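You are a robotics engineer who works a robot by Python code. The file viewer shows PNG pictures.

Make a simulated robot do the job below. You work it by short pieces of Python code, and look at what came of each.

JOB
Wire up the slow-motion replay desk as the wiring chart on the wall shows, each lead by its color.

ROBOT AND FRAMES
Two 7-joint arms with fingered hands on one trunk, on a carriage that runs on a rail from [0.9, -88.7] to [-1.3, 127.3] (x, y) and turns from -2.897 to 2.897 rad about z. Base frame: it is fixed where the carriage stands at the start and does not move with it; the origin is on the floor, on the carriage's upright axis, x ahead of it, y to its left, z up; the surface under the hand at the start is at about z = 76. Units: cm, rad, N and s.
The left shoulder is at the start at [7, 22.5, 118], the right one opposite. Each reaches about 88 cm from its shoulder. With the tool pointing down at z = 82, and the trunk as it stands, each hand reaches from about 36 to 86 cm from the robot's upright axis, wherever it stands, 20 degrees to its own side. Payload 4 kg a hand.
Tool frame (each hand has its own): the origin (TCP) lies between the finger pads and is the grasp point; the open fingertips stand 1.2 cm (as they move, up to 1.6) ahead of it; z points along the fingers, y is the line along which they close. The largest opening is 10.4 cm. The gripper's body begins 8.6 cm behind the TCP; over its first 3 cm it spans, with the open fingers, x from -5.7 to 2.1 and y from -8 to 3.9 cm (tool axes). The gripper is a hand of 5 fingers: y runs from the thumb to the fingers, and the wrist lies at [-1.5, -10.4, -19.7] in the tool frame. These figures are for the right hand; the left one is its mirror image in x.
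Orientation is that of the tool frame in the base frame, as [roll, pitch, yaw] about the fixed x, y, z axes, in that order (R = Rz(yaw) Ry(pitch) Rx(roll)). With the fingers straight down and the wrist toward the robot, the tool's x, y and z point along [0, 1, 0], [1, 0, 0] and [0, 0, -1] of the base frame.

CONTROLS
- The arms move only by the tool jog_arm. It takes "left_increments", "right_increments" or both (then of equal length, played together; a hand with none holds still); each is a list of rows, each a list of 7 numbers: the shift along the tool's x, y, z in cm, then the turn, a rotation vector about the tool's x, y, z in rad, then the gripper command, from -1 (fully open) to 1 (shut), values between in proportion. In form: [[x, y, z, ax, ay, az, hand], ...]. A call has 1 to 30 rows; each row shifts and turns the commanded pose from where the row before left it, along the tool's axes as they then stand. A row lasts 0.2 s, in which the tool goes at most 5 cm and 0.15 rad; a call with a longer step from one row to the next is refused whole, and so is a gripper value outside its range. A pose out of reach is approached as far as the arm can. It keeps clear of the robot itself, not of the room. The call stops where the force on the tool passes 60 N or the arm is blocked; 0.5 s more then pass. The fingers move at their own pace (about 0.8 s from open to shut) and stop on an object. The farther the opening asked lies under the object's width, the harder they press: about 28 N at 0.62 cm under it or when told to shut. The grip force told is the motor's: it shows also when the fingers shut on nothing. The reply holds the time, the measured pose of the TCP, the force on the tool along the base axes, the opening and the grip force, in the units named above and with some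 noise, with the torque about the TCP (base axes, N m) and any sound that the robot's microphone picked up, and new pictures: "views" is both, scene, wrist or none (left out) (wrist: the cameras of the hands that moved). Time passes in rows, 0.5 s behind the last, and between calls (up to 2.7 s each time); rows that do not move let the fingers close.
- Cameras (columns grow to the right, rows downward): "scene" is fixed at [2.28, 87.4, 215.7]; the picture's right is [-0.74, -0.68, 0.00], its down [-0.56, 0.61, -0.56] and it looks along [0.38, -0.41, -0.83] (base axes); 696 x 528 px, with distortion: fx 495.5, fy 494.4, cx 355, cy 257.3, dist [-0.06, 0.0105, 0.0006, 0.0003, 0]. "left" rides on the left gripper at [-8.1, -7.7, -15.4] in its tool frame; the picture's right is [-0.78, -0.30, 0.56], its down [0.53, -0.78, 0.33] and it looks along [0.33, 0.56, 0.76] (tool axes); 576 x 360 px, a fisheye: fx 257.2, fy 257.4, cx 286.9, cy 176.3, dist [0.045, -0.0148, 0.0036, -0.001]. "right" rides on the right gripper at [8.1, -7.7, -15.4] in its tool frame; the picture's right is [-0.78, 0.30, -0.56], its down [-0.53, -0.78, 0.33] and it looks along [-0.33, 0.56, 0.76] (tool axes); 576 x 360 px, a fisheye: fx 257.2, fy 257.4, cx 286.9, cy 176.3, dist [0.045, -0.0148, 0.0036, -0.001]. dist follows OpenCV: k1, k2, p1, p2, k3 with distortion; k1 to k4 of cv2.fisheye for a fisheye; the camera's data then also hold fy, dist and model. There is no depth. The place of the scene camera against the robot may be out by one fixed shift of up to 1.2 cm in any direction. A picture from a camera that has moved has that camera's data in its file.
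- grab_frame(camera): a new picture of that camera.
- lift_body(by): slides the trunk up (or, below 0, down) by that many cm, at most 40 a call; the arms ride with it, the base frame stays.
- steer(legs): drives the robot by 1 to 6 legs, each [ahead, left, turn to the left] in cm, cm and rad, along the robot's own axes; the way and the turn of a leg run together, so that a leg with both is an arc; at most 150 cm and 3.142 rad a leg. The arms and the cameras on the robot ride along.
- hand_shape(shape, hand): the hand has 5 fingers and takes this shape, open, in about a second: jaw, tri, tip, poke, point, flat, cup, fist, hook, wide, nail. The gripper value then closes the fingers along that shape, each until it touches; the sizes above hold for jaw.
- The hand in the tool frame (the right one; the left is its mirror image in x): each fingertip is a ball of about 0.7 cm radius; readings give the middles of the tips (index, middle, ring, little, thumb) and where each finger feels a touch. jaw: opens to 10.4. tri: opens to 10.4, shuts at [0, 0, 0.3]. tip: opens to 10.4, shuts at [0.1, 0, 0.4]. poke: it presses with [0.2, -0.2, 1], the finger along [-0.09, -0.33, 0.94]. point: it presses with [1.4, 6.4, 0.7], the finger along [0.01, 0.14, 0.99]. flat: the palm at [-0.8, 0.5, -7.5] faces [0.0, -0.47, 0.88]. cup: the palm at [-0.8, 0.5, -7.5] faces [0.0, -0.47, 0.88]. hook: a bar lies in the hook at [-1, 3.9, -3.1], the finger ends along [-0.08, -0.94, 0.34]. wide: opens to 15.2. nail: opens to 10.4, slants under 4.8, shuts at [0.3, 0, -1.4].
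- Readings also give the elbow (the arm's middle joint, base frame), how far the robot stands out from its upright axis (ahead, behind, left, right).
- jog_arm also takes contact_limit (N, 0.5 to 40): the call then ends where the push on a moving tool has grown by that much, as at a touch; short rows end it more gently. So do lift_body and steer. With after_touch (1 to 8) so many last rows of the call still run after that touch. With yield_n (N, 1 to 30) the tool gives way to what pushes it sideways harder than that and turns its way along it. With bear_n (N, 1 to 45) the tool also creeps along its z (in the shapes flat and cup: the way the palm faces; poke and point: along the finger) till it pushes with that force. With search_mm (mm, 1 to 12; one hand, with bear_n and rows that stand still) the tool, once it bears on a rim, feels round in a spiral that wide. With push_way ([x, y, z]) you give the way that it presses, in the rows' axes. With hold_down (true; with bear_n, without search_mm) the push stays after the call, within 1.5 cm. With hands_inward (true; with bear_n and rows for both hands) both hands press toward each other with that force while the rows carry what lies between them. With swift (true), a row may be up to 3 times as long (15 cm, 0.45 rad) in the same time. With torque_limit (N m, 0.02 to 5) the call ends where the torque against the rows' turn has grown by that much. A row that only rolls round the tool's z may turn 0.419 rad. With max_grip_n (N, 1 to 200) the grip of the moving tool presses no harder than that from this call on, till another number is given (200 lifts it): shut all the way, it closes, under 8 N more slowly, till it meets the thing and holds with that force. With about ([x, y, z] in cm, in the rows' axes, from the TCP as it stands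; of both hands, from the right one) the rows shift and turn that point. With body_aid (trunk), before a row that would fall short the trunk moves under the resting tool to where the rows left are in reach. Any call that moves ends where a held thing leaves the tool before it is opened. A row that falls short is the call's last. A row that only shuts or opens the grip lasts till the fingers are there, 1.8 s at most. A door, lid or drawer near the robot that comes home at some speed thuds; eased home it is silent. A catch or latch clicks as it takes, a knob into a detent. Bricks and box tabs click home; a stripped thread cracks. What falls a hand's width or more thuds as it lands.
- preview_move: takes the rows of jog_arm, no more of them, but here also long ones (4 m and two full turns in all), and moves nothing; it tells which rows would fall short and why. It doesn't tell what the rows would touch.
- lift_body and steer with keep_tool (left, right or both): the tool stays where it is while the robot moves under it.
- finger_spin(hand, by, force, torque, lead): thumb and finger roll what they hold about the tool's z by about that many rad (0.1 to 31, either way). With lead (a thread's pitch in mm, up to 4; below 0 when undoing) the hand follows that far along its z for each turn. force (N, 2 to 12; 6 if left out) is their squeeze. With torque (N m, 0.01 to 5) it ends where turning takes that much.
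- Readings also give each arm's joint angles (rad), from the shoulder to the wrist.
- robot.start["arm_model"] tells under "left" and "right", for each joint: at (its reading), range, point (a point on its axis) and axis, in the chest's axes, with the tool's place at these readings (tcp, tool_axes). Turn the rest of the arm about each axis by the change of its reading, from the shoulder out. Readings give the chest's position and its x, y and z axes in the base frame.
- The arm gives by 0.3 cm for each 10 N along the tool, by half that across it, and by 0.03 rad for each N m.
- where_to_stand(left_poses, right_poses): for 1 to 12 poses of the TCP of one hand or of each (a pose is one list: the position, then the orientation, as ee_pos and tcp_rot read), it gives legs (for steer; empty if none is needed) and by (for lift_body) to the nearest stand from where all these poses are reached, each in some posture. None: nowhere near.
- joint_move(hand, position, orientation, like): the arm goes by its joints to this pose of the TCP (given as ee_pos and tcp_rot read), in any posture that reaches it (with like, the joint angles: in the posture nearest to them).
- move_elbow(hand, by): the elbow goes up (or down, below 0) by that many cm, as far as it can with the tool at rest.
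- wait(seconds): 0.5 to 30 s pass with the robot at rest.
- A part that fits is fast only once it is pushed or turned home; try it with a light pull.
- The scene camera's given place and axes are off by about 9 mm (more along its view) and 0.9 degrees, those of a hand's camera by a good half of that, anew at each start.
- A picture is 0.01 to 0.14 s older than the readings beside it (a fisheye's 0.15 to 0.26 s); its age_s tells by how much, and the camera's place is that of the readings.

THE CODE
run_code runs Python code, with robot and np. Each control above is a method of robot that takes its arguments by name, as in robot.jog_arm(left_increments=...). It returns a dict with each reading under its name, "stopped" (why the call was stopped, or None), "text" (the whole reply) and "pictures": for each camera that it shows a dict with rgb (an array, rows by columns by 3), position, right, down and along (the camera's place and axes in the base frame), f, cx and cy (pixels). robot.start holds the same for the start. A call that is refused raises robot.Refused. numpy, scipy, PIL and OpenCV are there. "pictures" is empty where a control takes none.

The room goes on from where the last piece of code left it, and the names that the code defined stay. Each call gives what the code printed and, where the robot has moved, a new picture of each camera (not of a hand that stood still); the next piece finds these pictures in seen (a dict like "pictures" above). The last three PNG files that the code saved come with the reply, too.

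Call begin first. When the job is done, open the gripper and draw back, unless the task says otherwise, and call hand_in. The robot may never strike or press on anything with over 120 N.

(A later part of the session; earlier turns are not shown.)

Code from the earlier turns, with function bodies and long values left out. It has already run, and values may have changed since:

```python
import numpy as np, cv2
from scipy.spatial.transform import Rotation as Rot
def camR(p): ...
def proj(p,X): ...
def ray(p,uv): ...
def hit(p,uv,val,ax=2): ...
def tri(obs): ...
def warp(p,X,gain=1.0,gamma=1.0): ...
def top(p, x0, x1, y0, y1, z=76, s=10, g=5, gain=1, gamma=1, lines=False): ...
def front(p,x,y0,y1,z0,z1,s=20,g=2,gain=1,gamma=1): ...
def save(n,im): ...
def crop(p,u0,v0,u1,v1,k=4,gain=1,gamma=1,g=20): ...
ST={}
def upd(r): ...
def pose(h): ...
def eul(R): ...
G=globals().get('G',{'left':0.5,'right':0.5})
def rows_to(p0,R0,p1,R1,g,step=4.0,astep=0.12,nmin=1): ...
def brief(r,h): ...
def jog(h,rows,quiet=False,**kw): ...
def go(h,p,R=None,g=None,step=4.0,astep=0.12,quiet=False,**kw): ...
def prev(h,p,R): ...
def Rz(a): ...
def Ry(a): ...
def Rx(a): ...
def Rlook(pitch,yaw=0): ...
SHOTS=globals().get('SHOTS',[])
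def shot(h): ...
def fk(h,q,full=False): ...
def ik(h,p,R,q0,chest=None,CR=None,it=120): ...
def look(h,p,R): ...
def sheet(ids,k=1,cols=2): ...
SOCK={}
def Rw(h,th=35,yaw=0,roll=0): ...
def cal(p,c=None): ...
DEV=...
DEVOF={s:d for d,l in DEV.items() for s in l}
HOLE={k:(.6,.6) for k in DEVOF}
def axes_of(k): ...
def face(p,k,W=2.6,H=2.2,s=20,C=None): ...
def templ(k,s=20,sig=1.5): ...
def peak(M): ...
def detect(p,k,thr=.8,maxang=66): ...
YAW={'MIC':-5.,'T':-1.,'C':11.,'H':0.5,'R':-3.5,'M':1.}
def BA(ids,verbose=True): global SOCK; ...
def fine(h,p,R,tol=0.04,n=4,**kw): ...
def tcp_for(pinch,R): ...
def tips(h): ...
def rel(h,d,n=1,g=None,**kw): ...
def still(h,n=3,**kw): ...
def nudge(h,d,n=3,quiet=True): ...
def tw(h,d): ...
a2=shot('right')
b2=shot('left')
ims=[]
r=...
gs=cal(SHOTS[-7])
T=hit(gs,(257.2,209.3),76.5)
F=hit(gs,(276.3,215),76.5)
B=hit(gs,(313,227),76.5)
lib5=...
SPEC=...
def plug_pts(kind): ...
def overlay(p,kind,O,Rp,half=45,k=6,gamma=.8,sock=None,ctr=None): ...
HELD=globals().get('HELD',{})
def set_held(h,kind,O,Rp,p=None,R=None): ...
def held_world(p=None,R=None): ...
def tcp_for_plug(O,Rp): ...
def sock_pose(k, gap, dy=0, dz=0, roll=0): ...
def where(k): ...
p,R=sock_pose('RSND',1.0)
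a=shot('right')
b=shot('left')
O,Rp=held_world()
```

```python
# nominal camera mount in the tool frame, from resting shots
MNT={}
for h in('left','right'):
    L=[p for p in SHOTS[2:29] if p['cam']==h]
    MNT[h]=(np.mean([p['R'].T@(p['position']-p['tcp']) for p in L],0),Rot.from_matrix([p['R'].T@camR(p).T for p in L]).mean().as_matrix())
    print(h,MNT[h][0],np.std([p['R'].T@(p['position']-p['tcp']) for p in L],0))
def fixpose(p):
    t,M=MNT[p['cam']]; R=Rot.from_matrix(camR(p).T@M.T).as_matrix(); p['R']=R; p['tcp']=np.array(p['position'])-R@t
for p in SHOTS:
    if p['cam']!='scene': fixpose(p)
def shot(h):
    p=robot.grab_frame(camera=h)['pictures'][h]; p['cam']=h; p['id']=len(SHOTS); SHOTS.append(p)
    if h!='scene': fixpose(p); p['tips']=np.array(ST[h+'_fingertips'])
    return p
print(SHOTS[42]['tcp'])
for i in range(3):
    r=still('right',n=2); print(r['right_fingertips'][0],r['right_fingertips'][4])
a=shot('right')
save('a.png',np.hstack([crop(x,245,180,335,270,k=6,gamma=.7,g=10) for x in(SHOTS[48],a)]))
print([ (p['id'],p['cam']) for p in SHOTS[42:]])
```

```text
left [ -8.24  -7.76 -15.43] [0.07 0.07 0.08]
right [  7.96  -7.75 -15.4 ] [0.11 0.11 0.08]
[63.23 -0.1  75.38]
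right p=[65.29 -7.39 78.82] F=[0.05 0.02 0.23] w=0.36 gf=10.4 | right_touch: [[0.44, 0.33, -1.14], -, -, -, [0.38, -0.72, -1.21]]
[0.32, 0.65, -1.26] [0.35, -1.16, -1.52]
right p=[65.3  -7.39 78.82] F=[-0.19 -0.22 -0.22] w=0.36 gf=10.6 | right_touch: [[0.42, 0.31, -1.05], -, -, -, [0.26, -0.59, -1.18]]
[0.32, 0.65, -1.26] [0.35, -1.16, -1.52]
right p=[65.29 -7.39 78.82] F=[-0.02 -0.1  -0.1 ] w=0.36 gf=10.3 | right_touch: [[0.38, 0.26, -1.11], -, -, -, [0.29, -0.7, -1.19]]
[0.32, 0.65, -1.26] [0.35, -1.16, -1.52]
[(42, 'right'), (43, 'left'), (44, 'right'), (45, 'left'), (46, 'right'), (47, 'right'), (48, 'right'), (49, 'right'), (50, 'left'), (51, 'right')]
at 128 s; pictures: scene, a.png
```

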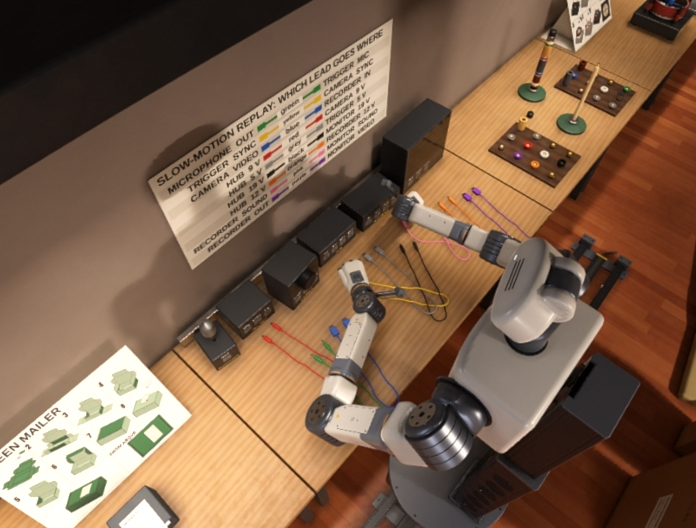

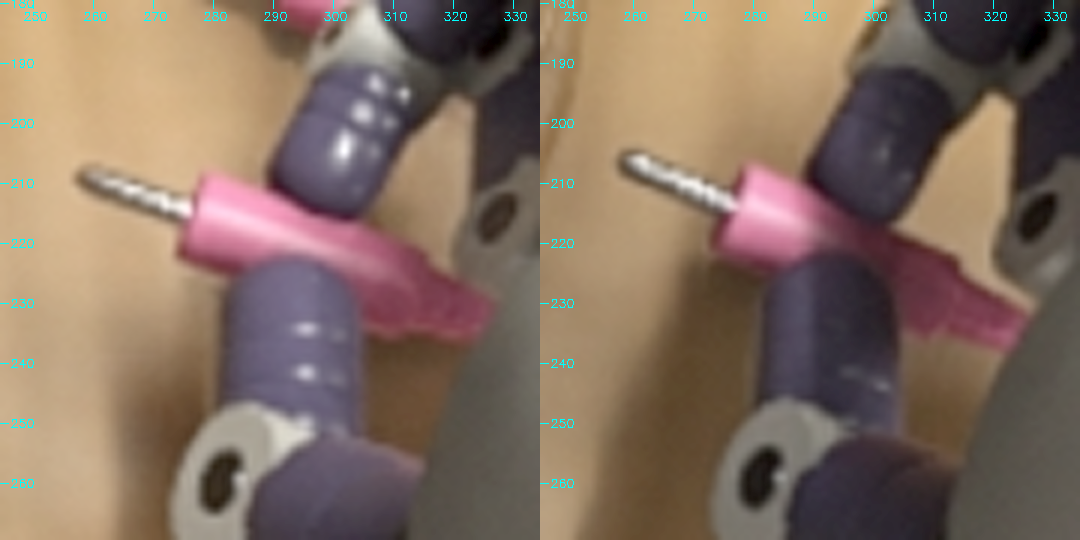

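```python
def hitplane(p,uv,O,n):
    r=ray(p,uv);o=np.asarray(p['position']);return o+r*((O-o)@n)/(r@n)
def upd_held(s,tip,rear):
    p=cal(s);O,Rp=held_world(s['tcp'],s['R'])
    T=hitplane(p,tip,O,Rp[:,2]);B=hitplane(p,rear,O,Rp[:,2]);u=(T-B)/np.linalg.norm(T-B)
    R2=np.array([u,np.cross(Rp[:,2],u),Rp[:,2]]).T
    set_held(HELD['h'],HELD['kind'],T-u*SPEC[HELD['kind']]['tl'],R2,s['tcp'],s['R'])
SPEC['jack']['tl']=1.38
set_held('right','jack',F,Rz(-22.4),SHOTS[42]['tcp'],SHOTS[42]['R'])
upd_held(a,(257.3,205.4),(320,233.2)); print(HELD)
p,R=sock_pose('RSND',0.5); go('right',p,R,step=1); print(where('RSND'))
n,l=axes_of('RSND')
r=rel('right',n*0.9,n=9,contact_limit=1.5); print(where('RSND'))
r=still('right',n=3);print(where('RSND'))
a=shot('right'); O,Rp=held_world(a['tcp'],a['R'])
save('a.png',np.hstack([overlay(cal(a),'jack',O,Rp,sock='RSND'),overlay(cal(a),None,O,Rp)]))
```

```text
{'h': 'right', 'kind': 'jack', 'O': array([ 1.4 , -0.14, -0.58]), 'R': array([[ 0.91,  0.07,  0.42],
       [ 0.08, -1.  , -0.  ],
       [ 0.42,  0.03, -0.91]])}
right p=[65.95 -7.63 78.83] F=[ 0.3 -0.6 -0.3] w=0.36 gf=10.7 | right_touch: [[0.38, 0.33, -1.08], -, -, -, [0.39, -0.7, -1.18]] err 0.10 cm 0.009 rad
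[-0.47  0.1  -0.02]
right p=[66.47 -7.85 78.83] F=[0.3 0.1 0.2] w=0.28 gf=12.4 STOP: stopped in row 8 (right hand): the force on the tool changed by as much as was asked; the commanded pose now lies on the row's line, as far along as the tool got | right_touch: [[0.57, 0.22, -0.97], -, -, -, [0.58, -0.8, -1.09]] | stopped in row 8 (right hand): the force on the tool changed by as much as was asked; the commanded pose now lies on the row's line, as far along as the tool got
[ 0.06 -0.1  -0.02]
right p=[66.46 -7.82 78.83] F=[-0.61  0.07 -0.32] w=0.31 gf=10.0 | right_touch: [[0.31, 0.23, -1.05], -, -, -, [0.3, -0.71, -1.21]]
[ 0.05 -0.07 -0.02]
at 132 s; pictures: scene, right, a.png
```

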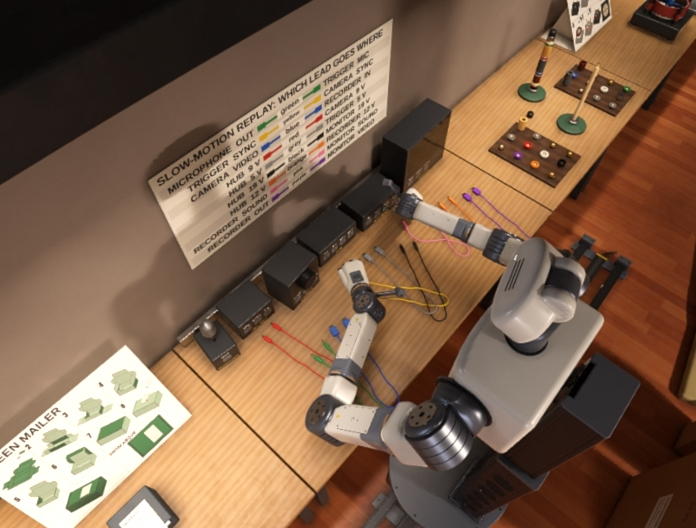

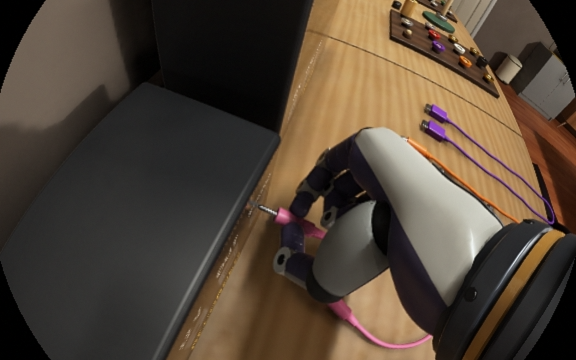

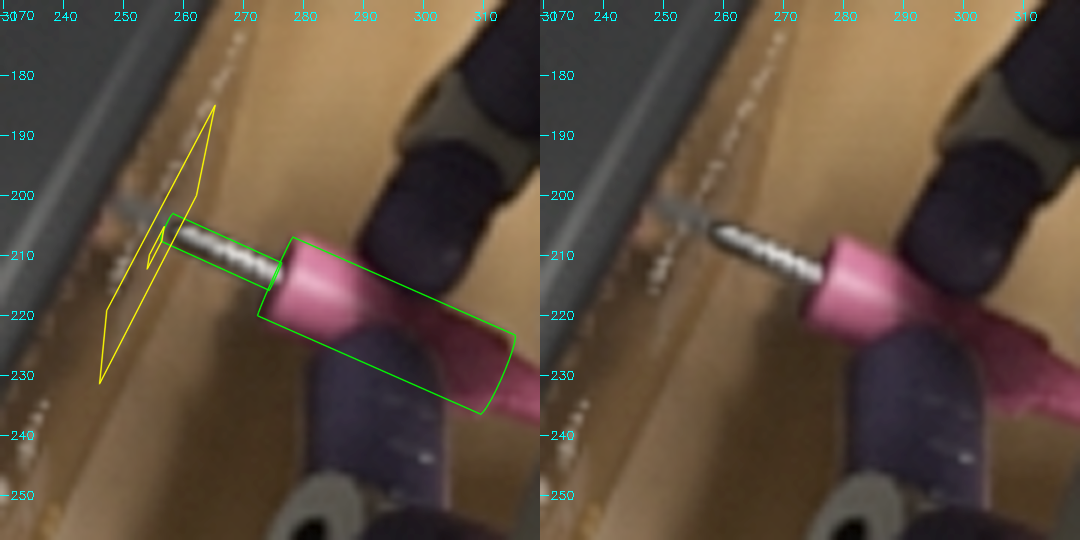

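```python
nudge('right',-n*0.15+l*0.15,n=2);print(where('RSND'))
r=still('right',n=5,bear_n=6,search_mm=4,push_way=tw('right',n)); print(where('RSND'))
a=shot('right'); O,Rp=held_world(a['tcp'],a['R'])
save('a.png',np.hstack([overlay(cal(a),'jack',O,Rp,sock='RSND'),overlay(cal(a),None,O,Rp)]))
```

```text
[-0.16  0.1   0.1 ]
right p=[67.09 -7.79 79.17] F=[-3.59  0.3  -0.46] w=0.00 gf=16.9 STOP: stopped in row 5 (right hand): the held thing left the tool; the commanded pose is now the measured one | the right tool went since the first touch: [0.54, 0.0, 0.27] | stopped in row 5 (right hand): the held thing left the tool; the commanded pose is now the measured one
[0.63 0.03 0.4 ]
at 144 s; pictures: scene, right, a.png
```

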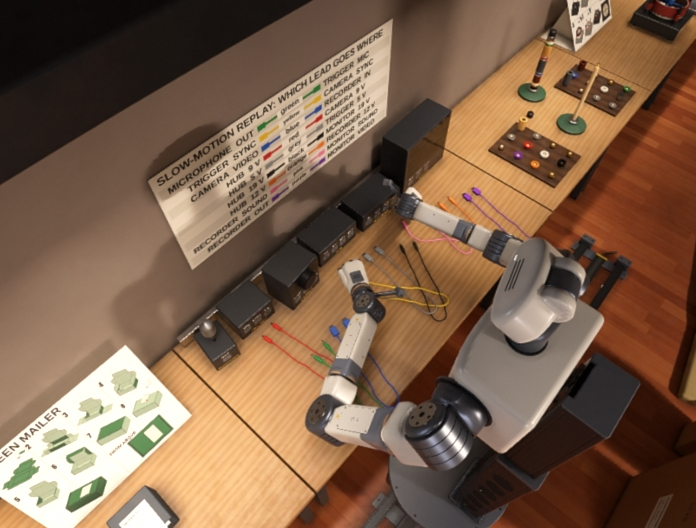

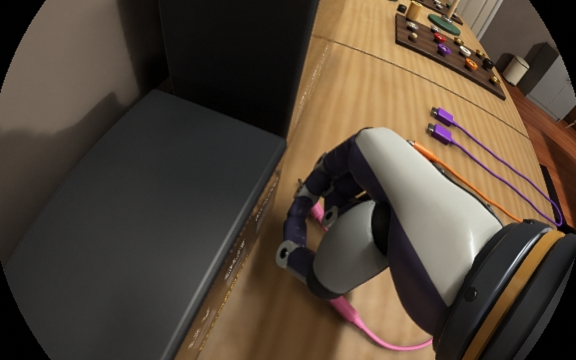

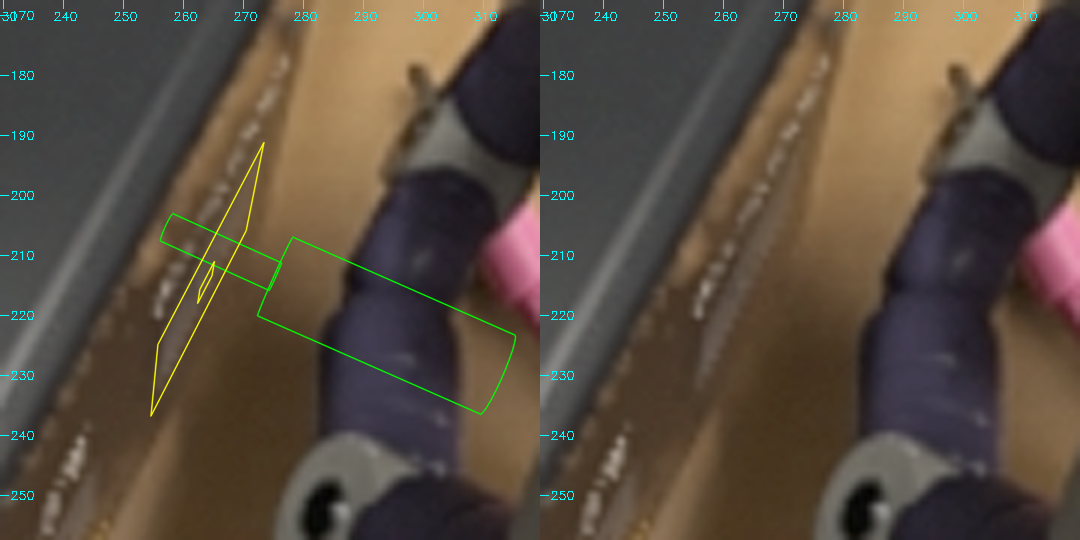

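```python
G['right']=0.55
p,R=pose('right'); go('right',p+[-5,0,3],R); go('right',[55,-10,85],Rw('right',35,0),quiet=True)
upd(robot.wait(seconds=.5)); a=shot('right')
def chk(p,maxang=72):
    for k in SOCK:
        d=detect(cal(p),k,maxang=maxang)
        if d: print(k,np.array(d[2]),end='; ')
    print()
chk(a); chk(shot('left'))
save('a.png',top(cal(a),52,72,-22,6,z=76.5,s=30,g=2))
```

```text
right p=[62.03 -7.77 82.21] F=[-0.1 -0.8 -0.4] w=2.26 gf=0.0 err 0.07 cm 0.001 rad
RIN [0.01 0.06]; R12 [-0.01  0.07]; ROUT [-0.03  0.07]; RSND [-0.03  0.06]; M19 [-0.07  0.06]; MVID [-0.02  0.07]; MSND [-0.04  0.06]; 
CSYNC [0.02 0.09]; C9 [0.02 0.07]; H9 [0.02 0.1 ]; H12 [0.05 0.1 ]; H19 [0.06 0.1 ]; RIN [0.12 0.15]; R12 [0.16 0.12]; ROUT [0.23 0.12]; RSND [0.27 0.08];
at 147 s; pictures: scene, right, a.png
```

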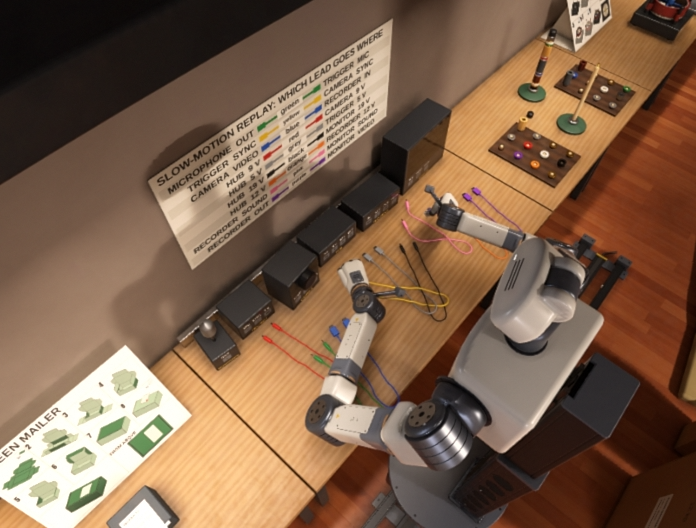

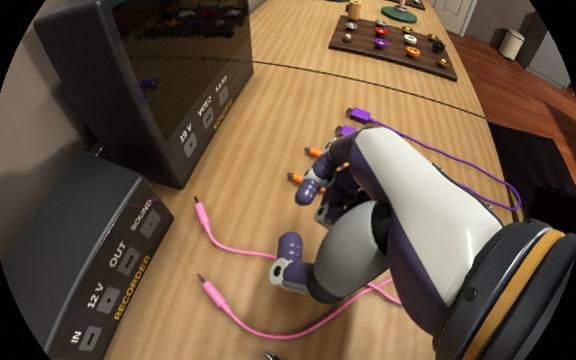

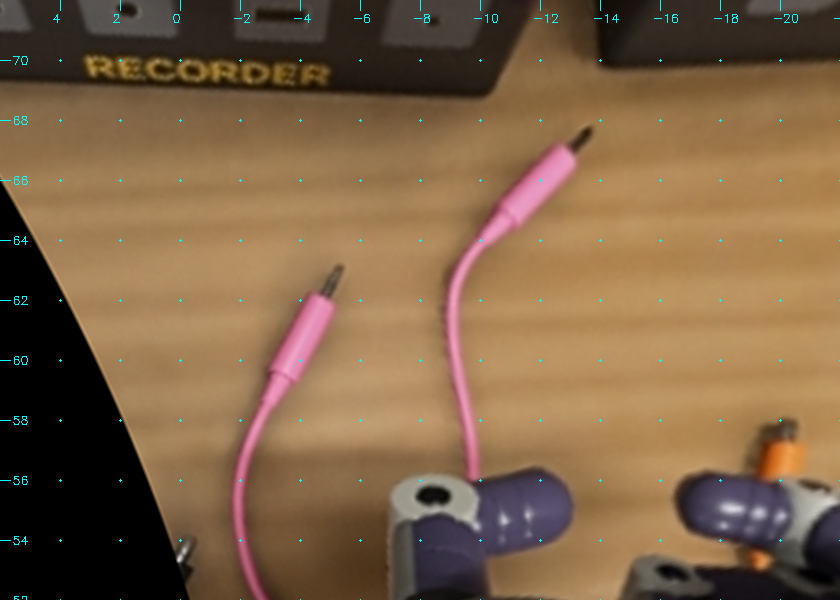

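```python
lib6=r'''
SPH=np.array([[.3,1.2,-1.4,.8],[.3,-1.2,-1.4,.8],[.3,-3.6,-1.7,1.0],[.6,-4,-4,1.2],[1,-4.2,-6.5,1.6],[.5,-3.5,-9,2.2],[.5,3,-2.7,.9],[.6,4,-5,1.1],[.6,3,-8.5,1.4],[-1.2,3,-4.7,1.1],[-2.8,2.8,-4.9,1.1],[-4.3,2.2,-5.3,1.1],[-4,0,-4.8,1.],[-4,1,-8.5,1.8],
 [-1.5,-.5,-10,3.6],[-1.5,-4,-12.5,4],[-1.5,-7.5,-16,4.7],[-1.5,-10.4,-19.7,5.5],[8.5,-8.4,-16.3,2.4],[5,-8,-16.5,1.5]])
def spheres(h,p,R):
    S=SPH[:,:3]*([1,1,1] if h=='right' else [-1,1,1]); return S@R.T+p,SPH[:,3]
BOX={'MIC':(67.5,75.5,76,83,11),'T':(50.3,64,76,84.3,12),'C':(32.8,46.2,76,91.2,15),'H':(10.8,29.2,76,84.3,12),'R':(-10.5,8.5,76,84.3,12),'M':(-40.7,-13.9,76,99.4,10)}
def envdist(X):
    X=np.atleast_2d(X); D={'table':X[:,2]-76,'wall':84-X[:,0]}
    for d,(y0,y1,z0,z1,dep) in BOX.items():
        k=DEV[d][0];n,l=axes_of(k);C=SOCK[k];a=(X-C)@n;b=(X-C)@l+C[1]
        q=np.c_[np.maximum(-a,a-dep),np.maximum(y0-b,b-y1),X[:,2]-z1]
        D[d]=np.linalg.norm(np.maximum(q,0),axis=1)+np.minimum(q.max(1),0)
    n,l=axes_of('C9');Y=X-(SOCK['C9']+[0,0,7.3]);a=Y@n;q=np.c_[np.hypot(Y@l,Y[:,2])-3.3,-a-3.0]
    D['lens']=np.linalg.norm(np.maximum(q,0),axis=1)+np.minimum(q.max(1),0)
    q=np.c_[np.hypot(X[:,0]-73,X[:,1]-71)-2.5,X[:,2]-96];D['pole']=np.linalg.norm(np.maximum(q,0),axis=1)+np.minimum(q.max(1),0)
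    return D
def clear(h,p,R,skip=0,notable=False):
    X,r=spheres(h,np.asarray(p,float),R);D=envdist(X[skip:]);best=(99,None,None)
    for k,d in D.items():
        if notable and k=='table':continue
        i=np.argmin(d-r[skip:])
        if d[i]-r[skip+i]<best[0]: best=(round(float(d[i]-r[skip+i]),2),k,int(i+skip))
    return best
def pathclear(h,p1,R1,**kw):
    p0,R0=pose(h);w=Rot.from_matrix(R0.T@R1).as_rotvec()
    return min([clear(h,p0+(np.array(p1)-p0)*t,R0@Rot.from_rotvec(w*t).as_matrix(),**kw) for t in np.linspace(0,1,25)],key=lambda a:a[0])
def cam_pose(h,c,az,el,roll=0):
    Rc=Rz(az)@Ry(-el)@Rx(roll)@np.array([[0,-1,0],[0,0,-1],[1,0,0.]]).T
    t,M=MNT[h];R=Rot.from_matrix(Rc@M.T).as_matrix();return np.array(c,float)-R@t,R
def fakecam(h,p,R):
    t,M=MNT[h];q=dict(robot.start['pictures'][h]);q['position']=p+R@t;q['right'],q['down'],q['along']=(R@M).T;return q
def segdist(a,b,X):
    d=b-a;t=np.clip((X-a)@d/(d@d),0,1);return np.linalg.norm(X-a-t[:,None]*d,axis=1)
def plan_obs(h,target,pi,Ri,n=6000,seed=0,chest=None,top=3,minclear=1.5):
    o='right' if h=='left' else 'left';sg=1 if h=='left' else -1
    Xi,ri=spheres(o,pi,Ri);rng=np.random.default_rng(seed);out=[]
    for _ in range(n):
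        phi=rng.uniform(45,85);el=rng.uniform(10,40);d=rng.uniform(20,36)
        c=target+d*np.array([-np.cos(np.radians(phi))*np.cos(np.radians(el)),sg*np.sin(np.radians(phi))*np.cos(np.radians(el)),np.sin(np.radians(el))])
        los=(segdist(target,c,Xi[2:])-ri[2:]).min()
        if los<.5: continue
        az=sg*(-phi+rng.uniform(20,52));e2=rng.uniform(-25,12);ro=sg*rng.uniform(-10,45)
        p,R=cam_pose(h,c,az,e2,ro)
        u,v=proj(fakecam(h,p,R),target)
        if not(30<v<325) or np.hypot(u-287,v-178)>240 or sg*(u-287)<60: continue
        if clear(h,p,R)[0]<minclear: continue
        X,r=spheres(h,p,R)
        if (np.linalg.norm(X[:,None]-Xi[None],axis=2)-r[:,None]-ri[None]).min()<3: continue
        D=envdist(target+(c-target)*np.linspace(.2,1,15)[:,None])
        if min(x.min() for x in D.values())<.8: continue
        out.append((d-3*min(los,1.5)+.1*el,phi,el,d,los,az,e2,ro,p,R,(u,v)))
    out.sort(key=lambda a:a[0]);res=[]
    for a in out[:40]:
        q,e,ea,m,pts=ik(h,a[8],a[9],ST[h+'_joint angles'],chest=chest,it=60)
        if e<.2 and m>.15:
            print('phi %.0f el %.0f d %.0f los %.1f az %.0f e %.0f roll %.0f'%a[1:8],a[8],np.array(a[10]),'marg %.2f'%m,'elbow',pts[3]);res.append((a[8],a[9]))
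            if len(res)>=top:break
    return res
'''
open('lib6.py','w').write(lib6); exec(lib6)
pi,Ri=sock_pose('RSND',0.3); print(clear('right',pi,Ri))
C=plan_obs('left',SOCK['RSND']-[.3,0,0],pi,Ri)
for p,R in C[:1]: print(pathclear('left',p,R),prev('left',p,R))
R=Rw('right',25,-33); print(clear('right',tcp_for([65.6,-11.6,76.75],R),R,notable=True))
```

```text
(2.11, 'R', 0)
(0.23, 'R', 2)
at 147 s; pictures: none, as the robot has not moved
```

```python
from collections import Counter
def plan_obs(h,target,pi,Ri,n=6000,seed=0,chest=None,top=3,minclear=1.5,dmax=40,minlos=.3):
    o='right' if h=='left' else 'left';sg=1 if h=='left' else -1
    Xi,ri=spheres(o,pi,Ri);rng=np.random.default_rng(seed);out=[];cn=Counter()
    for _ in range(n):
        phi=rng.uniform(45,85);el=rng.uniform(10,40);d=rng.uniform(20,dmax)
        c=target+d*np.array([-np.cos(np.radians(phi))*np.cos(np.radians(el)),sg*np.sin(np.radians(phi))*np.cos(np.radians(el)),np.sin(np.radians(el))])
        los=(segdist(target,c,Xi[2:])-ri[2:]).min()
        if los<minlos: cn['los']+=1;continue
        az=sg*(-phi+rng.uniform(10,52));e2=rng.uniform(-25,15);ro=sg*rng.uniform(-20,60)
        p,R=cam_pose(h,c,az,e2,ro)
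        u,v=proj(fakecam(h,p,R),target)
        if not(30<v<325) or np.hypot(u-287,v-178)>240 or sg*(u-287)<60: cn['img']+=1;continue
        cl=clear(h,p,R)
        if cl[0]<minclear: cn['env'+cl[1]]+=1;continue
        X,r=spheres(h,p,R)
        if (np.linalg.norm(X[:,None]-Xi[None],axis=2)-r[:,None]-ri[None]).min()<3: cn['self']+=1;continue
        D=envdist(target+(c-target)*np.linspace(.2,1,15)[:,None])
        if min(x.min() for x in D.values())<.5: cn['losenv']+=1;continue
        out.append((d-3*min(los,1.5)+.1*el,phi,el,d,los,az,e2,ro,p,R,(u,v)))
    out.sort(key=lambda a:a[0]);res=[]
    for a in out[:40]:
        q,e,ea,m,pts=ik(h,a[8],a[9],ST[h+'_joint angles'],chest=chest,it=60)
        if e<.2 and m>.15:
            print('phi %.0f el %.0f d %.0f los %.1f az %.0f e %.0f roll %.0f'%a[1:8],a[8],np.array(a[10]),'marg %.2f'%m,'elbow',pts[3]);res.append((a[8],a[9]))
            if len(res)>=top:break
        else: cn['ik']+=1
    if not res: print(cn,len(out),[(np.round(a[1:8]),a[8]) for a in out[:3]])
    return res
C=plan_obs('left',SOCK['RSND']-[.3,0,0],pi,Ri)
print(ST['chest position'])
C=plan_obs('left',SOCK['RSND']-[.3,0,0],pi,Ri,chest=[0,22,120])
```

```text
Counter({'los': 2525, 'img': 970, 'envH': 856, 'envC': 439, 'envR': 433, 'self': 107, 'envlens': 79, 'envwall': 71, 'ik': 40, 'envtable': 13}) 507 [(array([ 82.,  31.,  21.,   2., -61.,   8.,  52.]), array([77.58, -5.29, 91.29])), (array([ 85.,  37.,  22.,   2., -71.,   9.,  43.]), array([75.29, -7.57, 93.3 ])), (array([ 75.,  36.,  22.,   1., -55.,  11.,  43.]), array([76.75, -4.41, 94.21]))]
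[-0.49, 38.11, 124.11]
Counter({'los': 2525, 'img': 970, 'envH': 856, 'envC': 439, 'envR': 433, 'self': 107, 'envlens': 79, 'envwall': 71, 'ik': 40, 'envtable': 13}) 507 [(array([ 82.,  31.,  21.,   2., -61.,   8.,  52.]), array([77.58, -5.29, 91.29])), (array([ 85.,  37.,  22.,   2., -71.,   9.,  43.]), array([75.29, -7.57, 93.3 ])), (array([ 75.,  36.,  22.,   1., -55.,  11.,  43.]), array([76.75, -4.41, 94.21]))]
at 147 s; pictures: none, as the robot has not moved
```

```python
import inspect
def plan_obs(h,target,pi,Ri,n=6000,seed=0,chest=None,top=3,minclear=1.5,dmax=42,minlos=.3):
    o='right' if h=='left' else 'left';sg=1 if h=='left' else -1
    chest=np.array(ST['chest position'] if chest is None else chest,float);sh=chest+[7,sg*22.5,0]
    Xi,ri=spheres(o,pi,Ri);rng=np.random.default_rng(seed);out=[];cn=Counter()
    for _ in range(n):
        phi=rng.uniform(50,85);el=rng.uniform(10,40);d=rng.uniform(20,dmax)
        c=target+d*np.array([-np.cos(np.radians(phi))*np.cos(np.radians(el)),sg*np.sin(np.radians(phi))*np.cos(np.radians(el)),np.sin(np.radians(el))])
        los=(segdist(target,c,Xi[2:])-ri[2:]).min()
        if los<minlos: cn['los']+=1;continue
        az=sg*(-phi+rng.uniform(0,52));e2=rng.uniform(-35,15);ro=sg*rng.uniform(-20,70)
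        p,R=cam_pose(h,c,az,e2,ro)
        X,r=spheres(h,p,R)
        if np.linalg.norm(X[17]-sh)>62.5: cn['reach']+=1;continue
        u,v=proj(fakecam(h,p,R),target)
        if not(30<v<325) or np.hypot(u-287,v-178)>240 or (sg*(u-287)<50 and v>90): cn['img']+=1;continue
        cl=clear(h,p,R)
        if cl[0]<minclear: cn['env'+cl[1]]+=1;continue
        if (np.linalg.norm(X[:,None]-Xi[None],axis=2)-r[:,None]-ri[None]).min()<3: cn['self']+=1;continue
        D=envdist(target+(c-target)*np.linspace(.2,1,15)[:,None])
        if min(x.min() for x in D.values())<.5: cn['losenv']+=1;continue
        out.append((d-3*min(los,1.5)+.1*el,phi,el,d,los,az,e2,ro,p,R,(u,v)))
    out.sort(key=lambda a:a[0]);res=[]
    for a in out[:40]:
        q,e,ea,m,pts=ik(h,a[8],a[9],ST[h+'_joint angles'],chest=chest,it=60)
        if e<.2 and m>.12:
            print('phi %.0f el %.0f d %.0f los %.1f az %.0f e %.0f roll %.0f'%a[1:8],a[8],np.array(a[10]),'marg %.2f'%m,'elbow',pts[3]);res.append((a[8],a[9]))
            if len(res)>=top:break
        else: cn['ik']+=1
    if not res: print(cn,len(out),[(np.round(a[1:8]),a[8]) for a in out[:3]])
    return res
for ch in([0,30,120],[0,15,118]):
    print(ch,ik('right',pi,Ri,ST['right_joint angles'],chest=ch)[:4])
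    C=plan_obs('left',SOCK['RSND']-[.3,0,0],pi,Ri,chest=ch,n=12000)
```

```text
[0, 30, 120] (array([ 0.48,  0.12,  0.01,  1.31, -0.53, -1.37,  1.64]), np.float64(1.7404671430534636e-14), np.float64(1.2215411480905358e-16), np.float64(0.5187866752929857))
phi 64 el 22 d 31 los 0.5 az -25 e 2 roll 53 [74.02 12.91 90.07] [480.67 109.57] marg 0.31 elbow [33.63 47.97 99.39]
phi 62 el 35 d 30 los 0.4 az -13 e -19 roll 48 [74.07 13.04 88.68] [487.88 110.6 ] marg 0.31 elbow [ 37.2   47.69 105.2 ]
phi 63 el 32 d 31 los 0.4 az -17 e -21 roll 54 [73.71 13.68 87.73] [457.49  79.72] marg 0.32 elbow [ 37.67  47.98 106.1 ]
[0, 15, 118] (array([ 0.52, -0.05, -0.23,  1.32, -0.65, -1.57,  1.82]), np.float64(4.322062729257127e-14), np.float64(1.7983537130604692e-16), np.float64(0.347782019208547))
phi 64 el 18 d 24 los 0.4 az -25 e 7 roll 68 [76.95  7.53 88.4 ] [459.18  57.92] marg 0.49 elbow [33.66 39.11 96.98]
phi 64 el 27 d 25 los 0.4 az -29 e 8 roll 60 [76.62  6.21 92.48] [505.47 125.15] marg 0.53 elbow [35.03 40.18 98.97]
phi 72 el 19 d 28 los 0.9 az -28 e 7 roll 57 [78.22 11.05 89.67] [496.28  79.38] marg 0.54 elbow [34.51 40.8  98.32]
at 147 s; pictures: none, as the robot has not moved
```

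```python
lib7=r'''
def pinch(h): return np.array([.28 if h=='right' else -.28,-.12,-1.45])
def tcp_pinch(h,P,R): return np.array(P,float)-R@pinch(h)
def gfor(w): return float(1-w/5.2)
def land(h,xy,yaw,tilt=25,width=2.3,zhover=80.5):
    R=Rw(h,tilt,yaw);G[h]=gfor(width)
    go(h,tcp_pinch(h,[*xy,zhover],R),R,quiet=True)
    go(h,tcp_pinch(h,[*xy,77.7],R),R,quiet=True,step=1.5)
    p,_=pose(h);pt=tcp_pinch(h,[*xy,76.2],R)
    r=jog(h,rows_to(p,pose(h)[1],pt,R,G[h],step=.15),quiet=True,contact_limit=2) if False else upd(robot.jog_arm(**{h+'_increments':rows_to(p,pose(h)[1],pt,R,G[h],step=.15)},contact_limit=2))
    r=still(h,n=3,bear_n=2.5,push_way=tw(h,[0,0,-1]));print('tips',tips(h)[[0,4]].ravel())
    return r
def shut(h,f=5,b=3):
    G[h]=1.0;r=still(h,n=6,max_grip_n=f,bear_n=b,push_way=tw(h,[0,0,-1]));print('tips',tips(h)[[0,4]].ravel());return r
'''
open('lib7.py','w').write(lib7); exec(lib7)
land('right',[65.6,-11.7],-26)
a=shot('right'); shut('right'); gs=shot('right')
r=rel('right',[0,0,2.4],n=4,quiet=True); r=still('right',n=4,max_grip_n=10); b=shot('right')
save('a.png',np.hstack([crop(x,245,175,335,265,k=5,gamma=.7,g=10) for x in(a,gs,b)]))
```

```text
right p=[ 65.88 -12.    75.58] F=[-0.03  0.04  2.24] w=2.36 gf=0.1 | right_touch: [[-0.24, 1.97, -0.75], -, -, -, [-0.21, -2.22, -0.75]]
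tips [ 64.75 -13.55  76.9   66.32  -9.92  77.02]
right p=[ 65.84 -11.98  75.53] F=[-0.25 -0.18  2.6 ] w=0.59 gf=5.0 | right_touch: [[0.32, 0.6, -1.0], -, -, -, [0.15, -0.66, -1.42]]
tips [ 65.29 -12.7   76.89  66.06 -10.66  77.03]
right p=[ 65.87 -12.15  77.64] F=[0.01 0.07 0.23] w=0.41 gf=4.2 | right_touch: [[0.07, 0.38, -0.86], -, -, -, [0.05, -0.75, -0.98]]
at 156 s; pictures: scene, right, a.png
```

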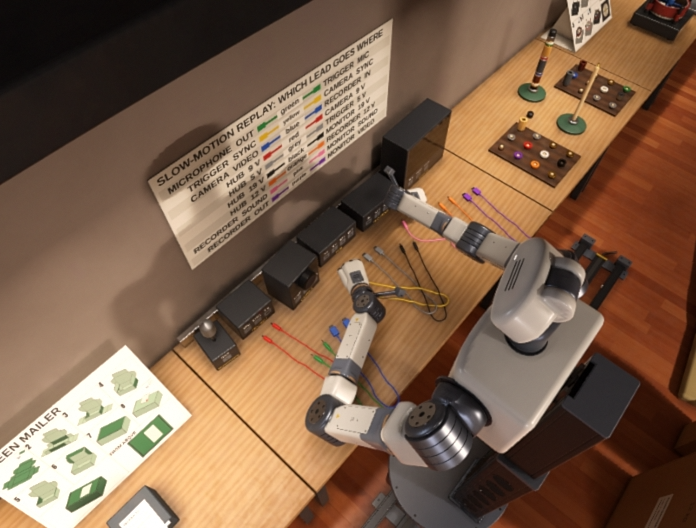

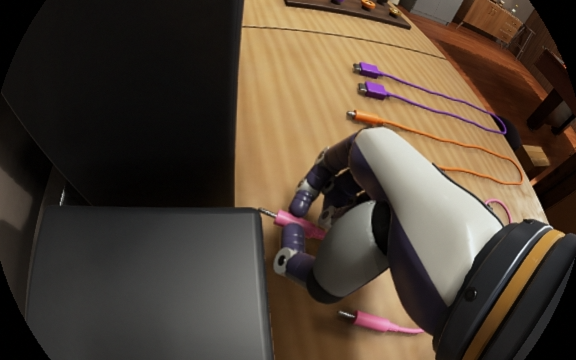

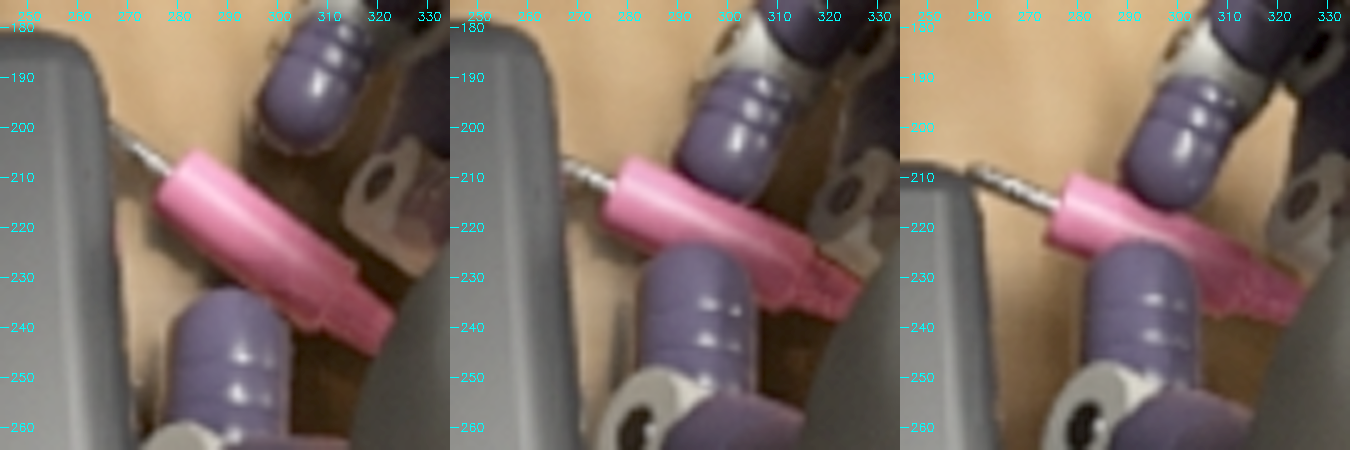

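```python
R=Rw('right',25,-10)
go('right',tcp_pinch('right',[61,-12,78.5],R),R,step=1.5)
go('right',tcp_pinch('right',[61,-12,77.2],R),R,step=1.)
r=still('right',n=3,bear_n=2,push_way=tw('right',[0,0,-1]))
G['right']=gfor(2.3); still('right',n=4)
rel('right',[0,0,2],n=2,quiet=True); a=shot('right')
R=Rw('right',0,-12); print(clear('right',tcp_pinch('right',[61,-12,76.7],R),R,notable=True))
save('a.png',top(cal(a),56,68,-20,0,z=76.5,s=40,g=2))
```

```text
right p=[ 61.39 -11.94  77.14] F=[0.1 0.1 0. ] w=0.41 gf=4.6 | right_touch: [[0.15, 0.21, -0.9], -, -, -, [0.04, -0.69, -0.94]] err 0.26 cm 0.009 rad
right p=[ 61.44 -12.17  75.74] F=[-0.2  0.7  0.4] w=0.41 gf=4.8 | right_touch: [[0.07, 0.33, -0.86], -, -, -, [-0.01, -0.66, -0.9]] err 0.11 cm 0.002 rad
right p=[ 61.48 -12.17  75.71] F=[ 0.11 -0.05  0.38] w=0.37 gf=4.5 | right_touch: [[0.1, 0.32, -0.95], -, -, -, [0.12, -0.73, -0.91]]
right p=[ 61.37 -12.22  75.54] F=[0.01 0.07 0.57] w=2.29 gf=0.1
(4.62, 'R', 4)
at 162 s; pictures: scene, right, a.png
```

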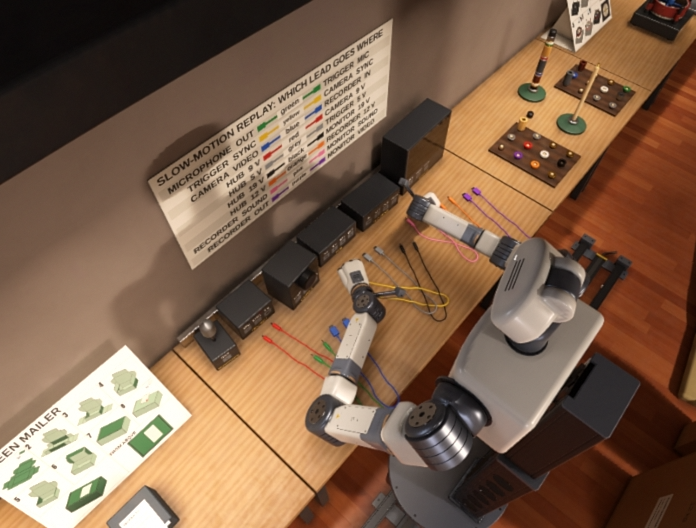

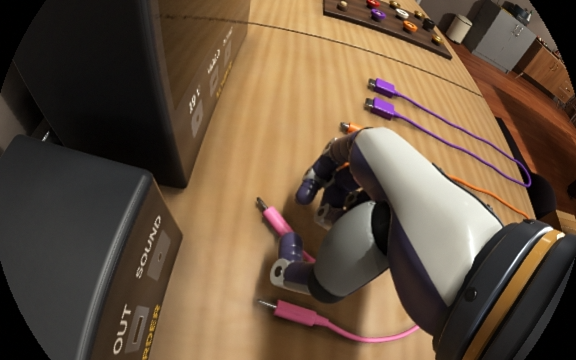

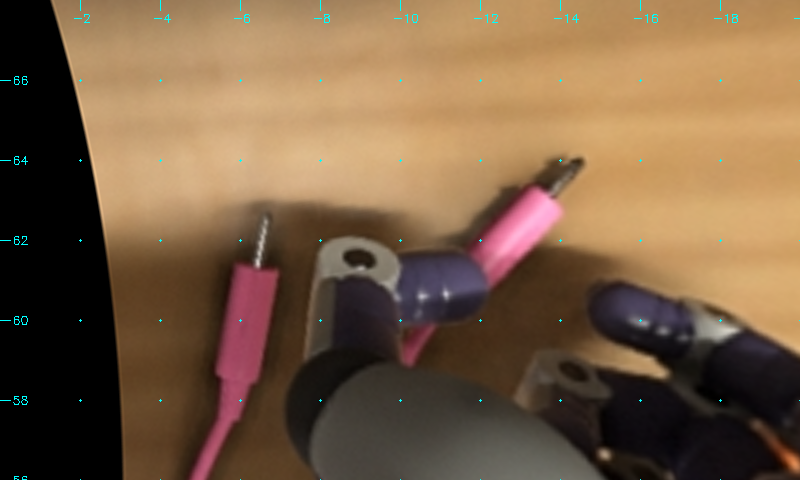

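```python
rel('right',[-2,0,3],n=2,quiet=True)
land('right',[59.85,-6.2],-7,tilt=0)
a=shot('right'); r=shut('right'); print(r['right_fingertips']); gs=shot('right')
r=rel('right',[0,0,2.4],n=4,quiet=True); r=still('right',n=4);r=still('right',n=4,max_grip_n=10); print(r['right_fingertips']); b=shot('right')
save('a.png',np.hstack([crop(x,245,175,335,265,k=5,gamma=.7,g=10) for x in(a,gs,b)]))
```

```text
right p=[59.6  -6.25 75.26] F=[ 0.04 -0.41  1.93] w=2.24 gf=0.0 | right_touch: [[0.68, 1.43, -0.68], -, -, -, -]
tips [59.54 -8.09 76.72 60.06 -4.4  76.86]
right p=[59.63 -6.44 75.29] F=[-0.3  -0.92  2.99] w=0.72 gf=5.1 | right_touch: [[0.39, 0.45, -1.31], -, -, -, [0.18, -0.53, -1.4]]
tips [59.9  -7.5  76.65 60.06 -5.22 76.81]
[[0.4, 1.02, -1.36], [-0.97, -0.37, -5.32], [-2.45, -0.74, -6.13], [-3.59, -0.89, -6.64], [0.27, -1.26, -1.52]]
right p=[59.72 -6.5  77.71] F=[-0.13 -0.15 -0.28] w=0.74 gf=5.0 | right_touch: [[0.39, 0.43, -1.37], -, -, -, [0.25, -0.63, -1.38]]
right p=[59.72 -6.5  77.71] F=[-0.07 -0.13  0.05] w=0.58 gf=10.3 | right_touch: [[0.41, 0.42, -1.39], -, -, -, [0.24, -0.59, -1.46]]
[[0.39, 0.92, -1.37], [-0.84, -0.29, -5.77], [-2.49, -0.41, -6.53], [-3.7, -0.62, -7.01], [0.19, -1.22, -1.41]]
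at 174 s; pictures: scene, right, a.png
```

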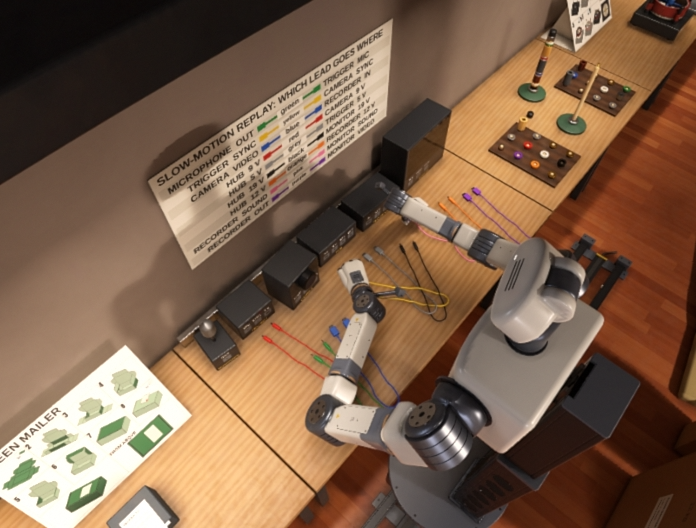

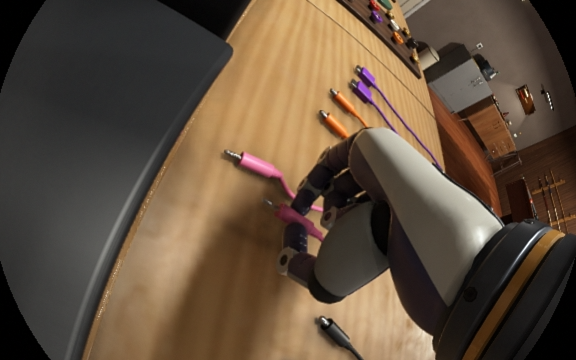

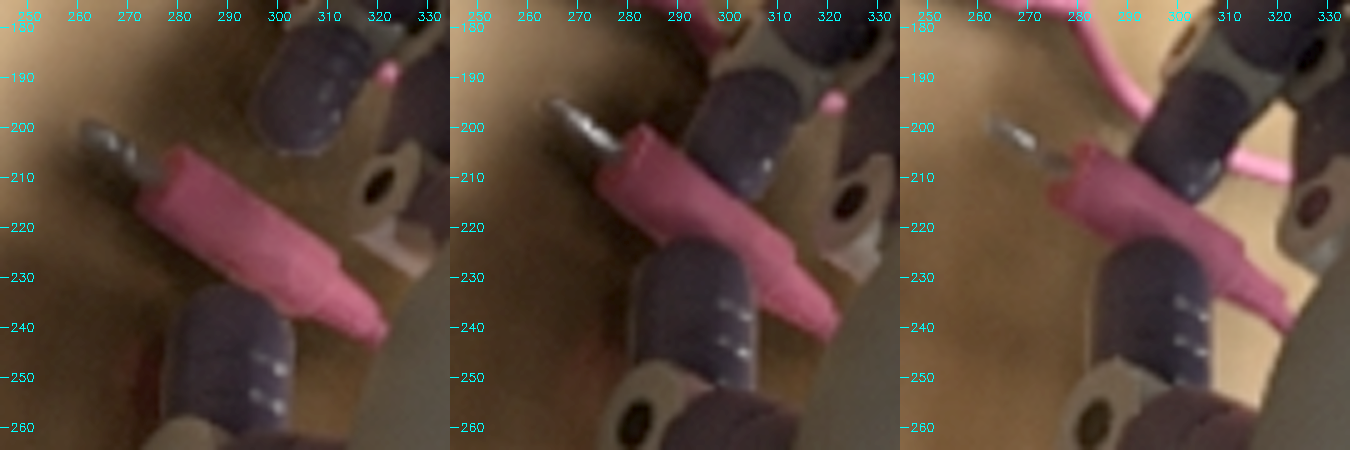

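```python
HELD.update(h='right',kind='jack',O=np.array([1.7,-.1,-1.36]),R=np.diag([1.,-1,-1]))
upd_held(b,(261.5,198.5),(318,236.5)); print(HELD)
pi,Ri=sock_pose('RSND',2.0); go('right',*tcp_for_plug([63,-7,80],Rz(-3)),step=1.5)
go('left',[52,36,92],Rlook(30,-20))
r=upd(robot.steer(legs=[[0,-16,0]],keep_tool='both')); print(brief(r,'right'),r['chest position'])
r=upd(robot.lift_body(by=-5,keep_tool='both')); print(brief(r,'right'),r['chest position'],r['right_elbow'],r['left_elbow'])
pi,Ri=sock_pose('RSND',0.2); print(clear('right',pi,Ri),clear('right',*sock_pose('RSND',-1.38)))
C=plan_obs('left',SOCK['RSND']-[.3,0,0],pi,Ri,n=12000)
for p,R in C: print(pathclear('left',p,R),prev('left',p,R).split('\n')[0])
```

```text
{'h': 'right', 'kind': 'jack', 'O': array([ 1.67, -0.19, -1.36]), 'R': array([[ 1.  ,  0.05, -0.  ],
       [ 0.05, -1.  , -0.  ],
       [-0.  , -0.  , -1.  ]])}
right p=[61.12 -7.03 78.45] F=[-0.5 -0.1  0.1] w=0.58 gf=9.8 | right_touch: [[0.42, 0.37, -1.34], -, -, -, [0.2, -0.59, -1.46]] err 0.32 cm 0.005 rad
left p=[51.8  35.88 91.96] F=[-0.5  0.7 -0.1] w=2.47 gf=0.1 | right_touch: [[0.36, 0.4, -1.3], -, -, -, [0.23, -0.65, -1.38]] err 0.24 cm 0.006 rad
right p=[61.21 -6.86 78.44] F=[ 0.1 -0.1 -0.5] w=0.58 gf=10.7 | right_touch: [[0.41, 0.36, -1.23], -, -, -, [0.15, -0.63, -1.41]] [-0.26, 22.02, 124.11]
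right p=[61.23 -6.89 78.44] F=[ 0.1 -0.1  0.1] w=0.58 gf=10.3 | right_touch: [[0.4, 0.38, -1.23], -, -, -, [0.2, -0.58, -1.43]] [-0.26, 21.94, 119.25] [29.79, -7.4, 95.0] [19.2, 71.99, 103.75]
(0.98, 'R', 4) (-0.41, 'R', 4)
phi 67 el 14 d 28 los 0.3 az -22 e 13 roll 67 [76.42 12.81 89.78] [478.06  34.17] marg 0.35 elbow [30.79 41.65 95.47]
phi 71 el 17 d 32 los 0.4 az -34 e 13 roll 67 [75.89 13.17 92.31] [479.19  73.23] marg 0.49 elbow [33.83 46.   98.88]
phi 78 el 28 d 36 los 0.3 az -27 e -13 roll 62 [79.13 18.63 91.37] [470.62  39.38] marg 0.56 elbow [ 39.92  48.26 113.44]
(2.63, 'H', 2) every row is in reach
(1.94, 'C', 17) every row is in reach
(2.66, 'wall', 11) every row is in reach
at 182 s; pictures: scene, right, left
```

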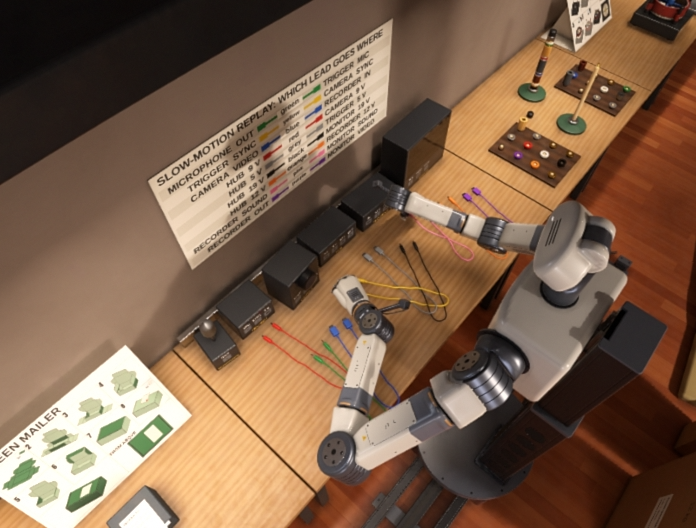

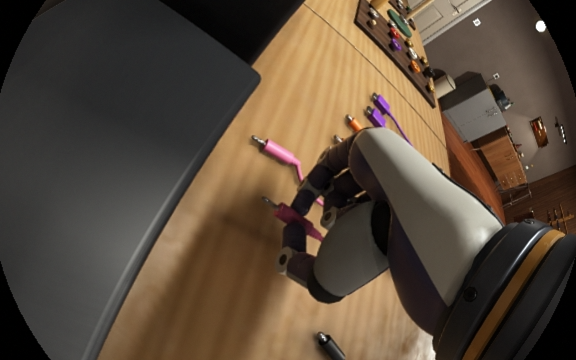

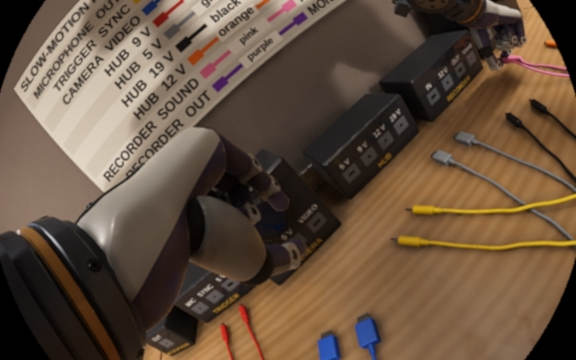

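```python
p,R=C[0]
go('left',p+[-14,6,5],R,quiet=True); print(ST['left_elbow'])
go('left',p,R,step=1.5,contact_limit=5); print(ST['left_elbow'])
pi,Ri=sock_pose('RSND',1.0); go('right',pi,Ri,step=1.5)
upd(robot.wait(seconds=.5)); a=shot('right'); b=shot('left'); O,Rp=held_world()
chk(b,80)
save('a.png',np.hstack([overlay(cal(b),'jack',O,Rp,sock='RSND',half=30,k=9,gamma=.55),overlay(cal(b),None,O,Rp,half=30,k=9,gamma=.55)]))
```

```text
[27.48, 59.43, 96.46]
left p=[76.66 12.61 89.7 ] F=[0.2 0.  0. ] w=2.47 gf=0.0 | right_touch: [[0.35, 0.4, -1.36], -, -, -, [0.26, -0.69, -1.4]] err 0.33 cm 0.003 rad
[30.6, 40.79, 95.05]
right p=[64.69 -7.55 78.59] F=[ 0.1  0.5 -0.1] w=0.51 gf=9.8 | right_touch: [[0.38, 0.29, -1.32], -, -, -, [0.29, -0.7, -1.33]] err 0.19 cm 0.006 rad
H19 [-0.07 -0.01]; RIN [-0.03  0.06]; R12 [0.   0.08];
at 193 s; pictures: scene, right, left, a.png
```

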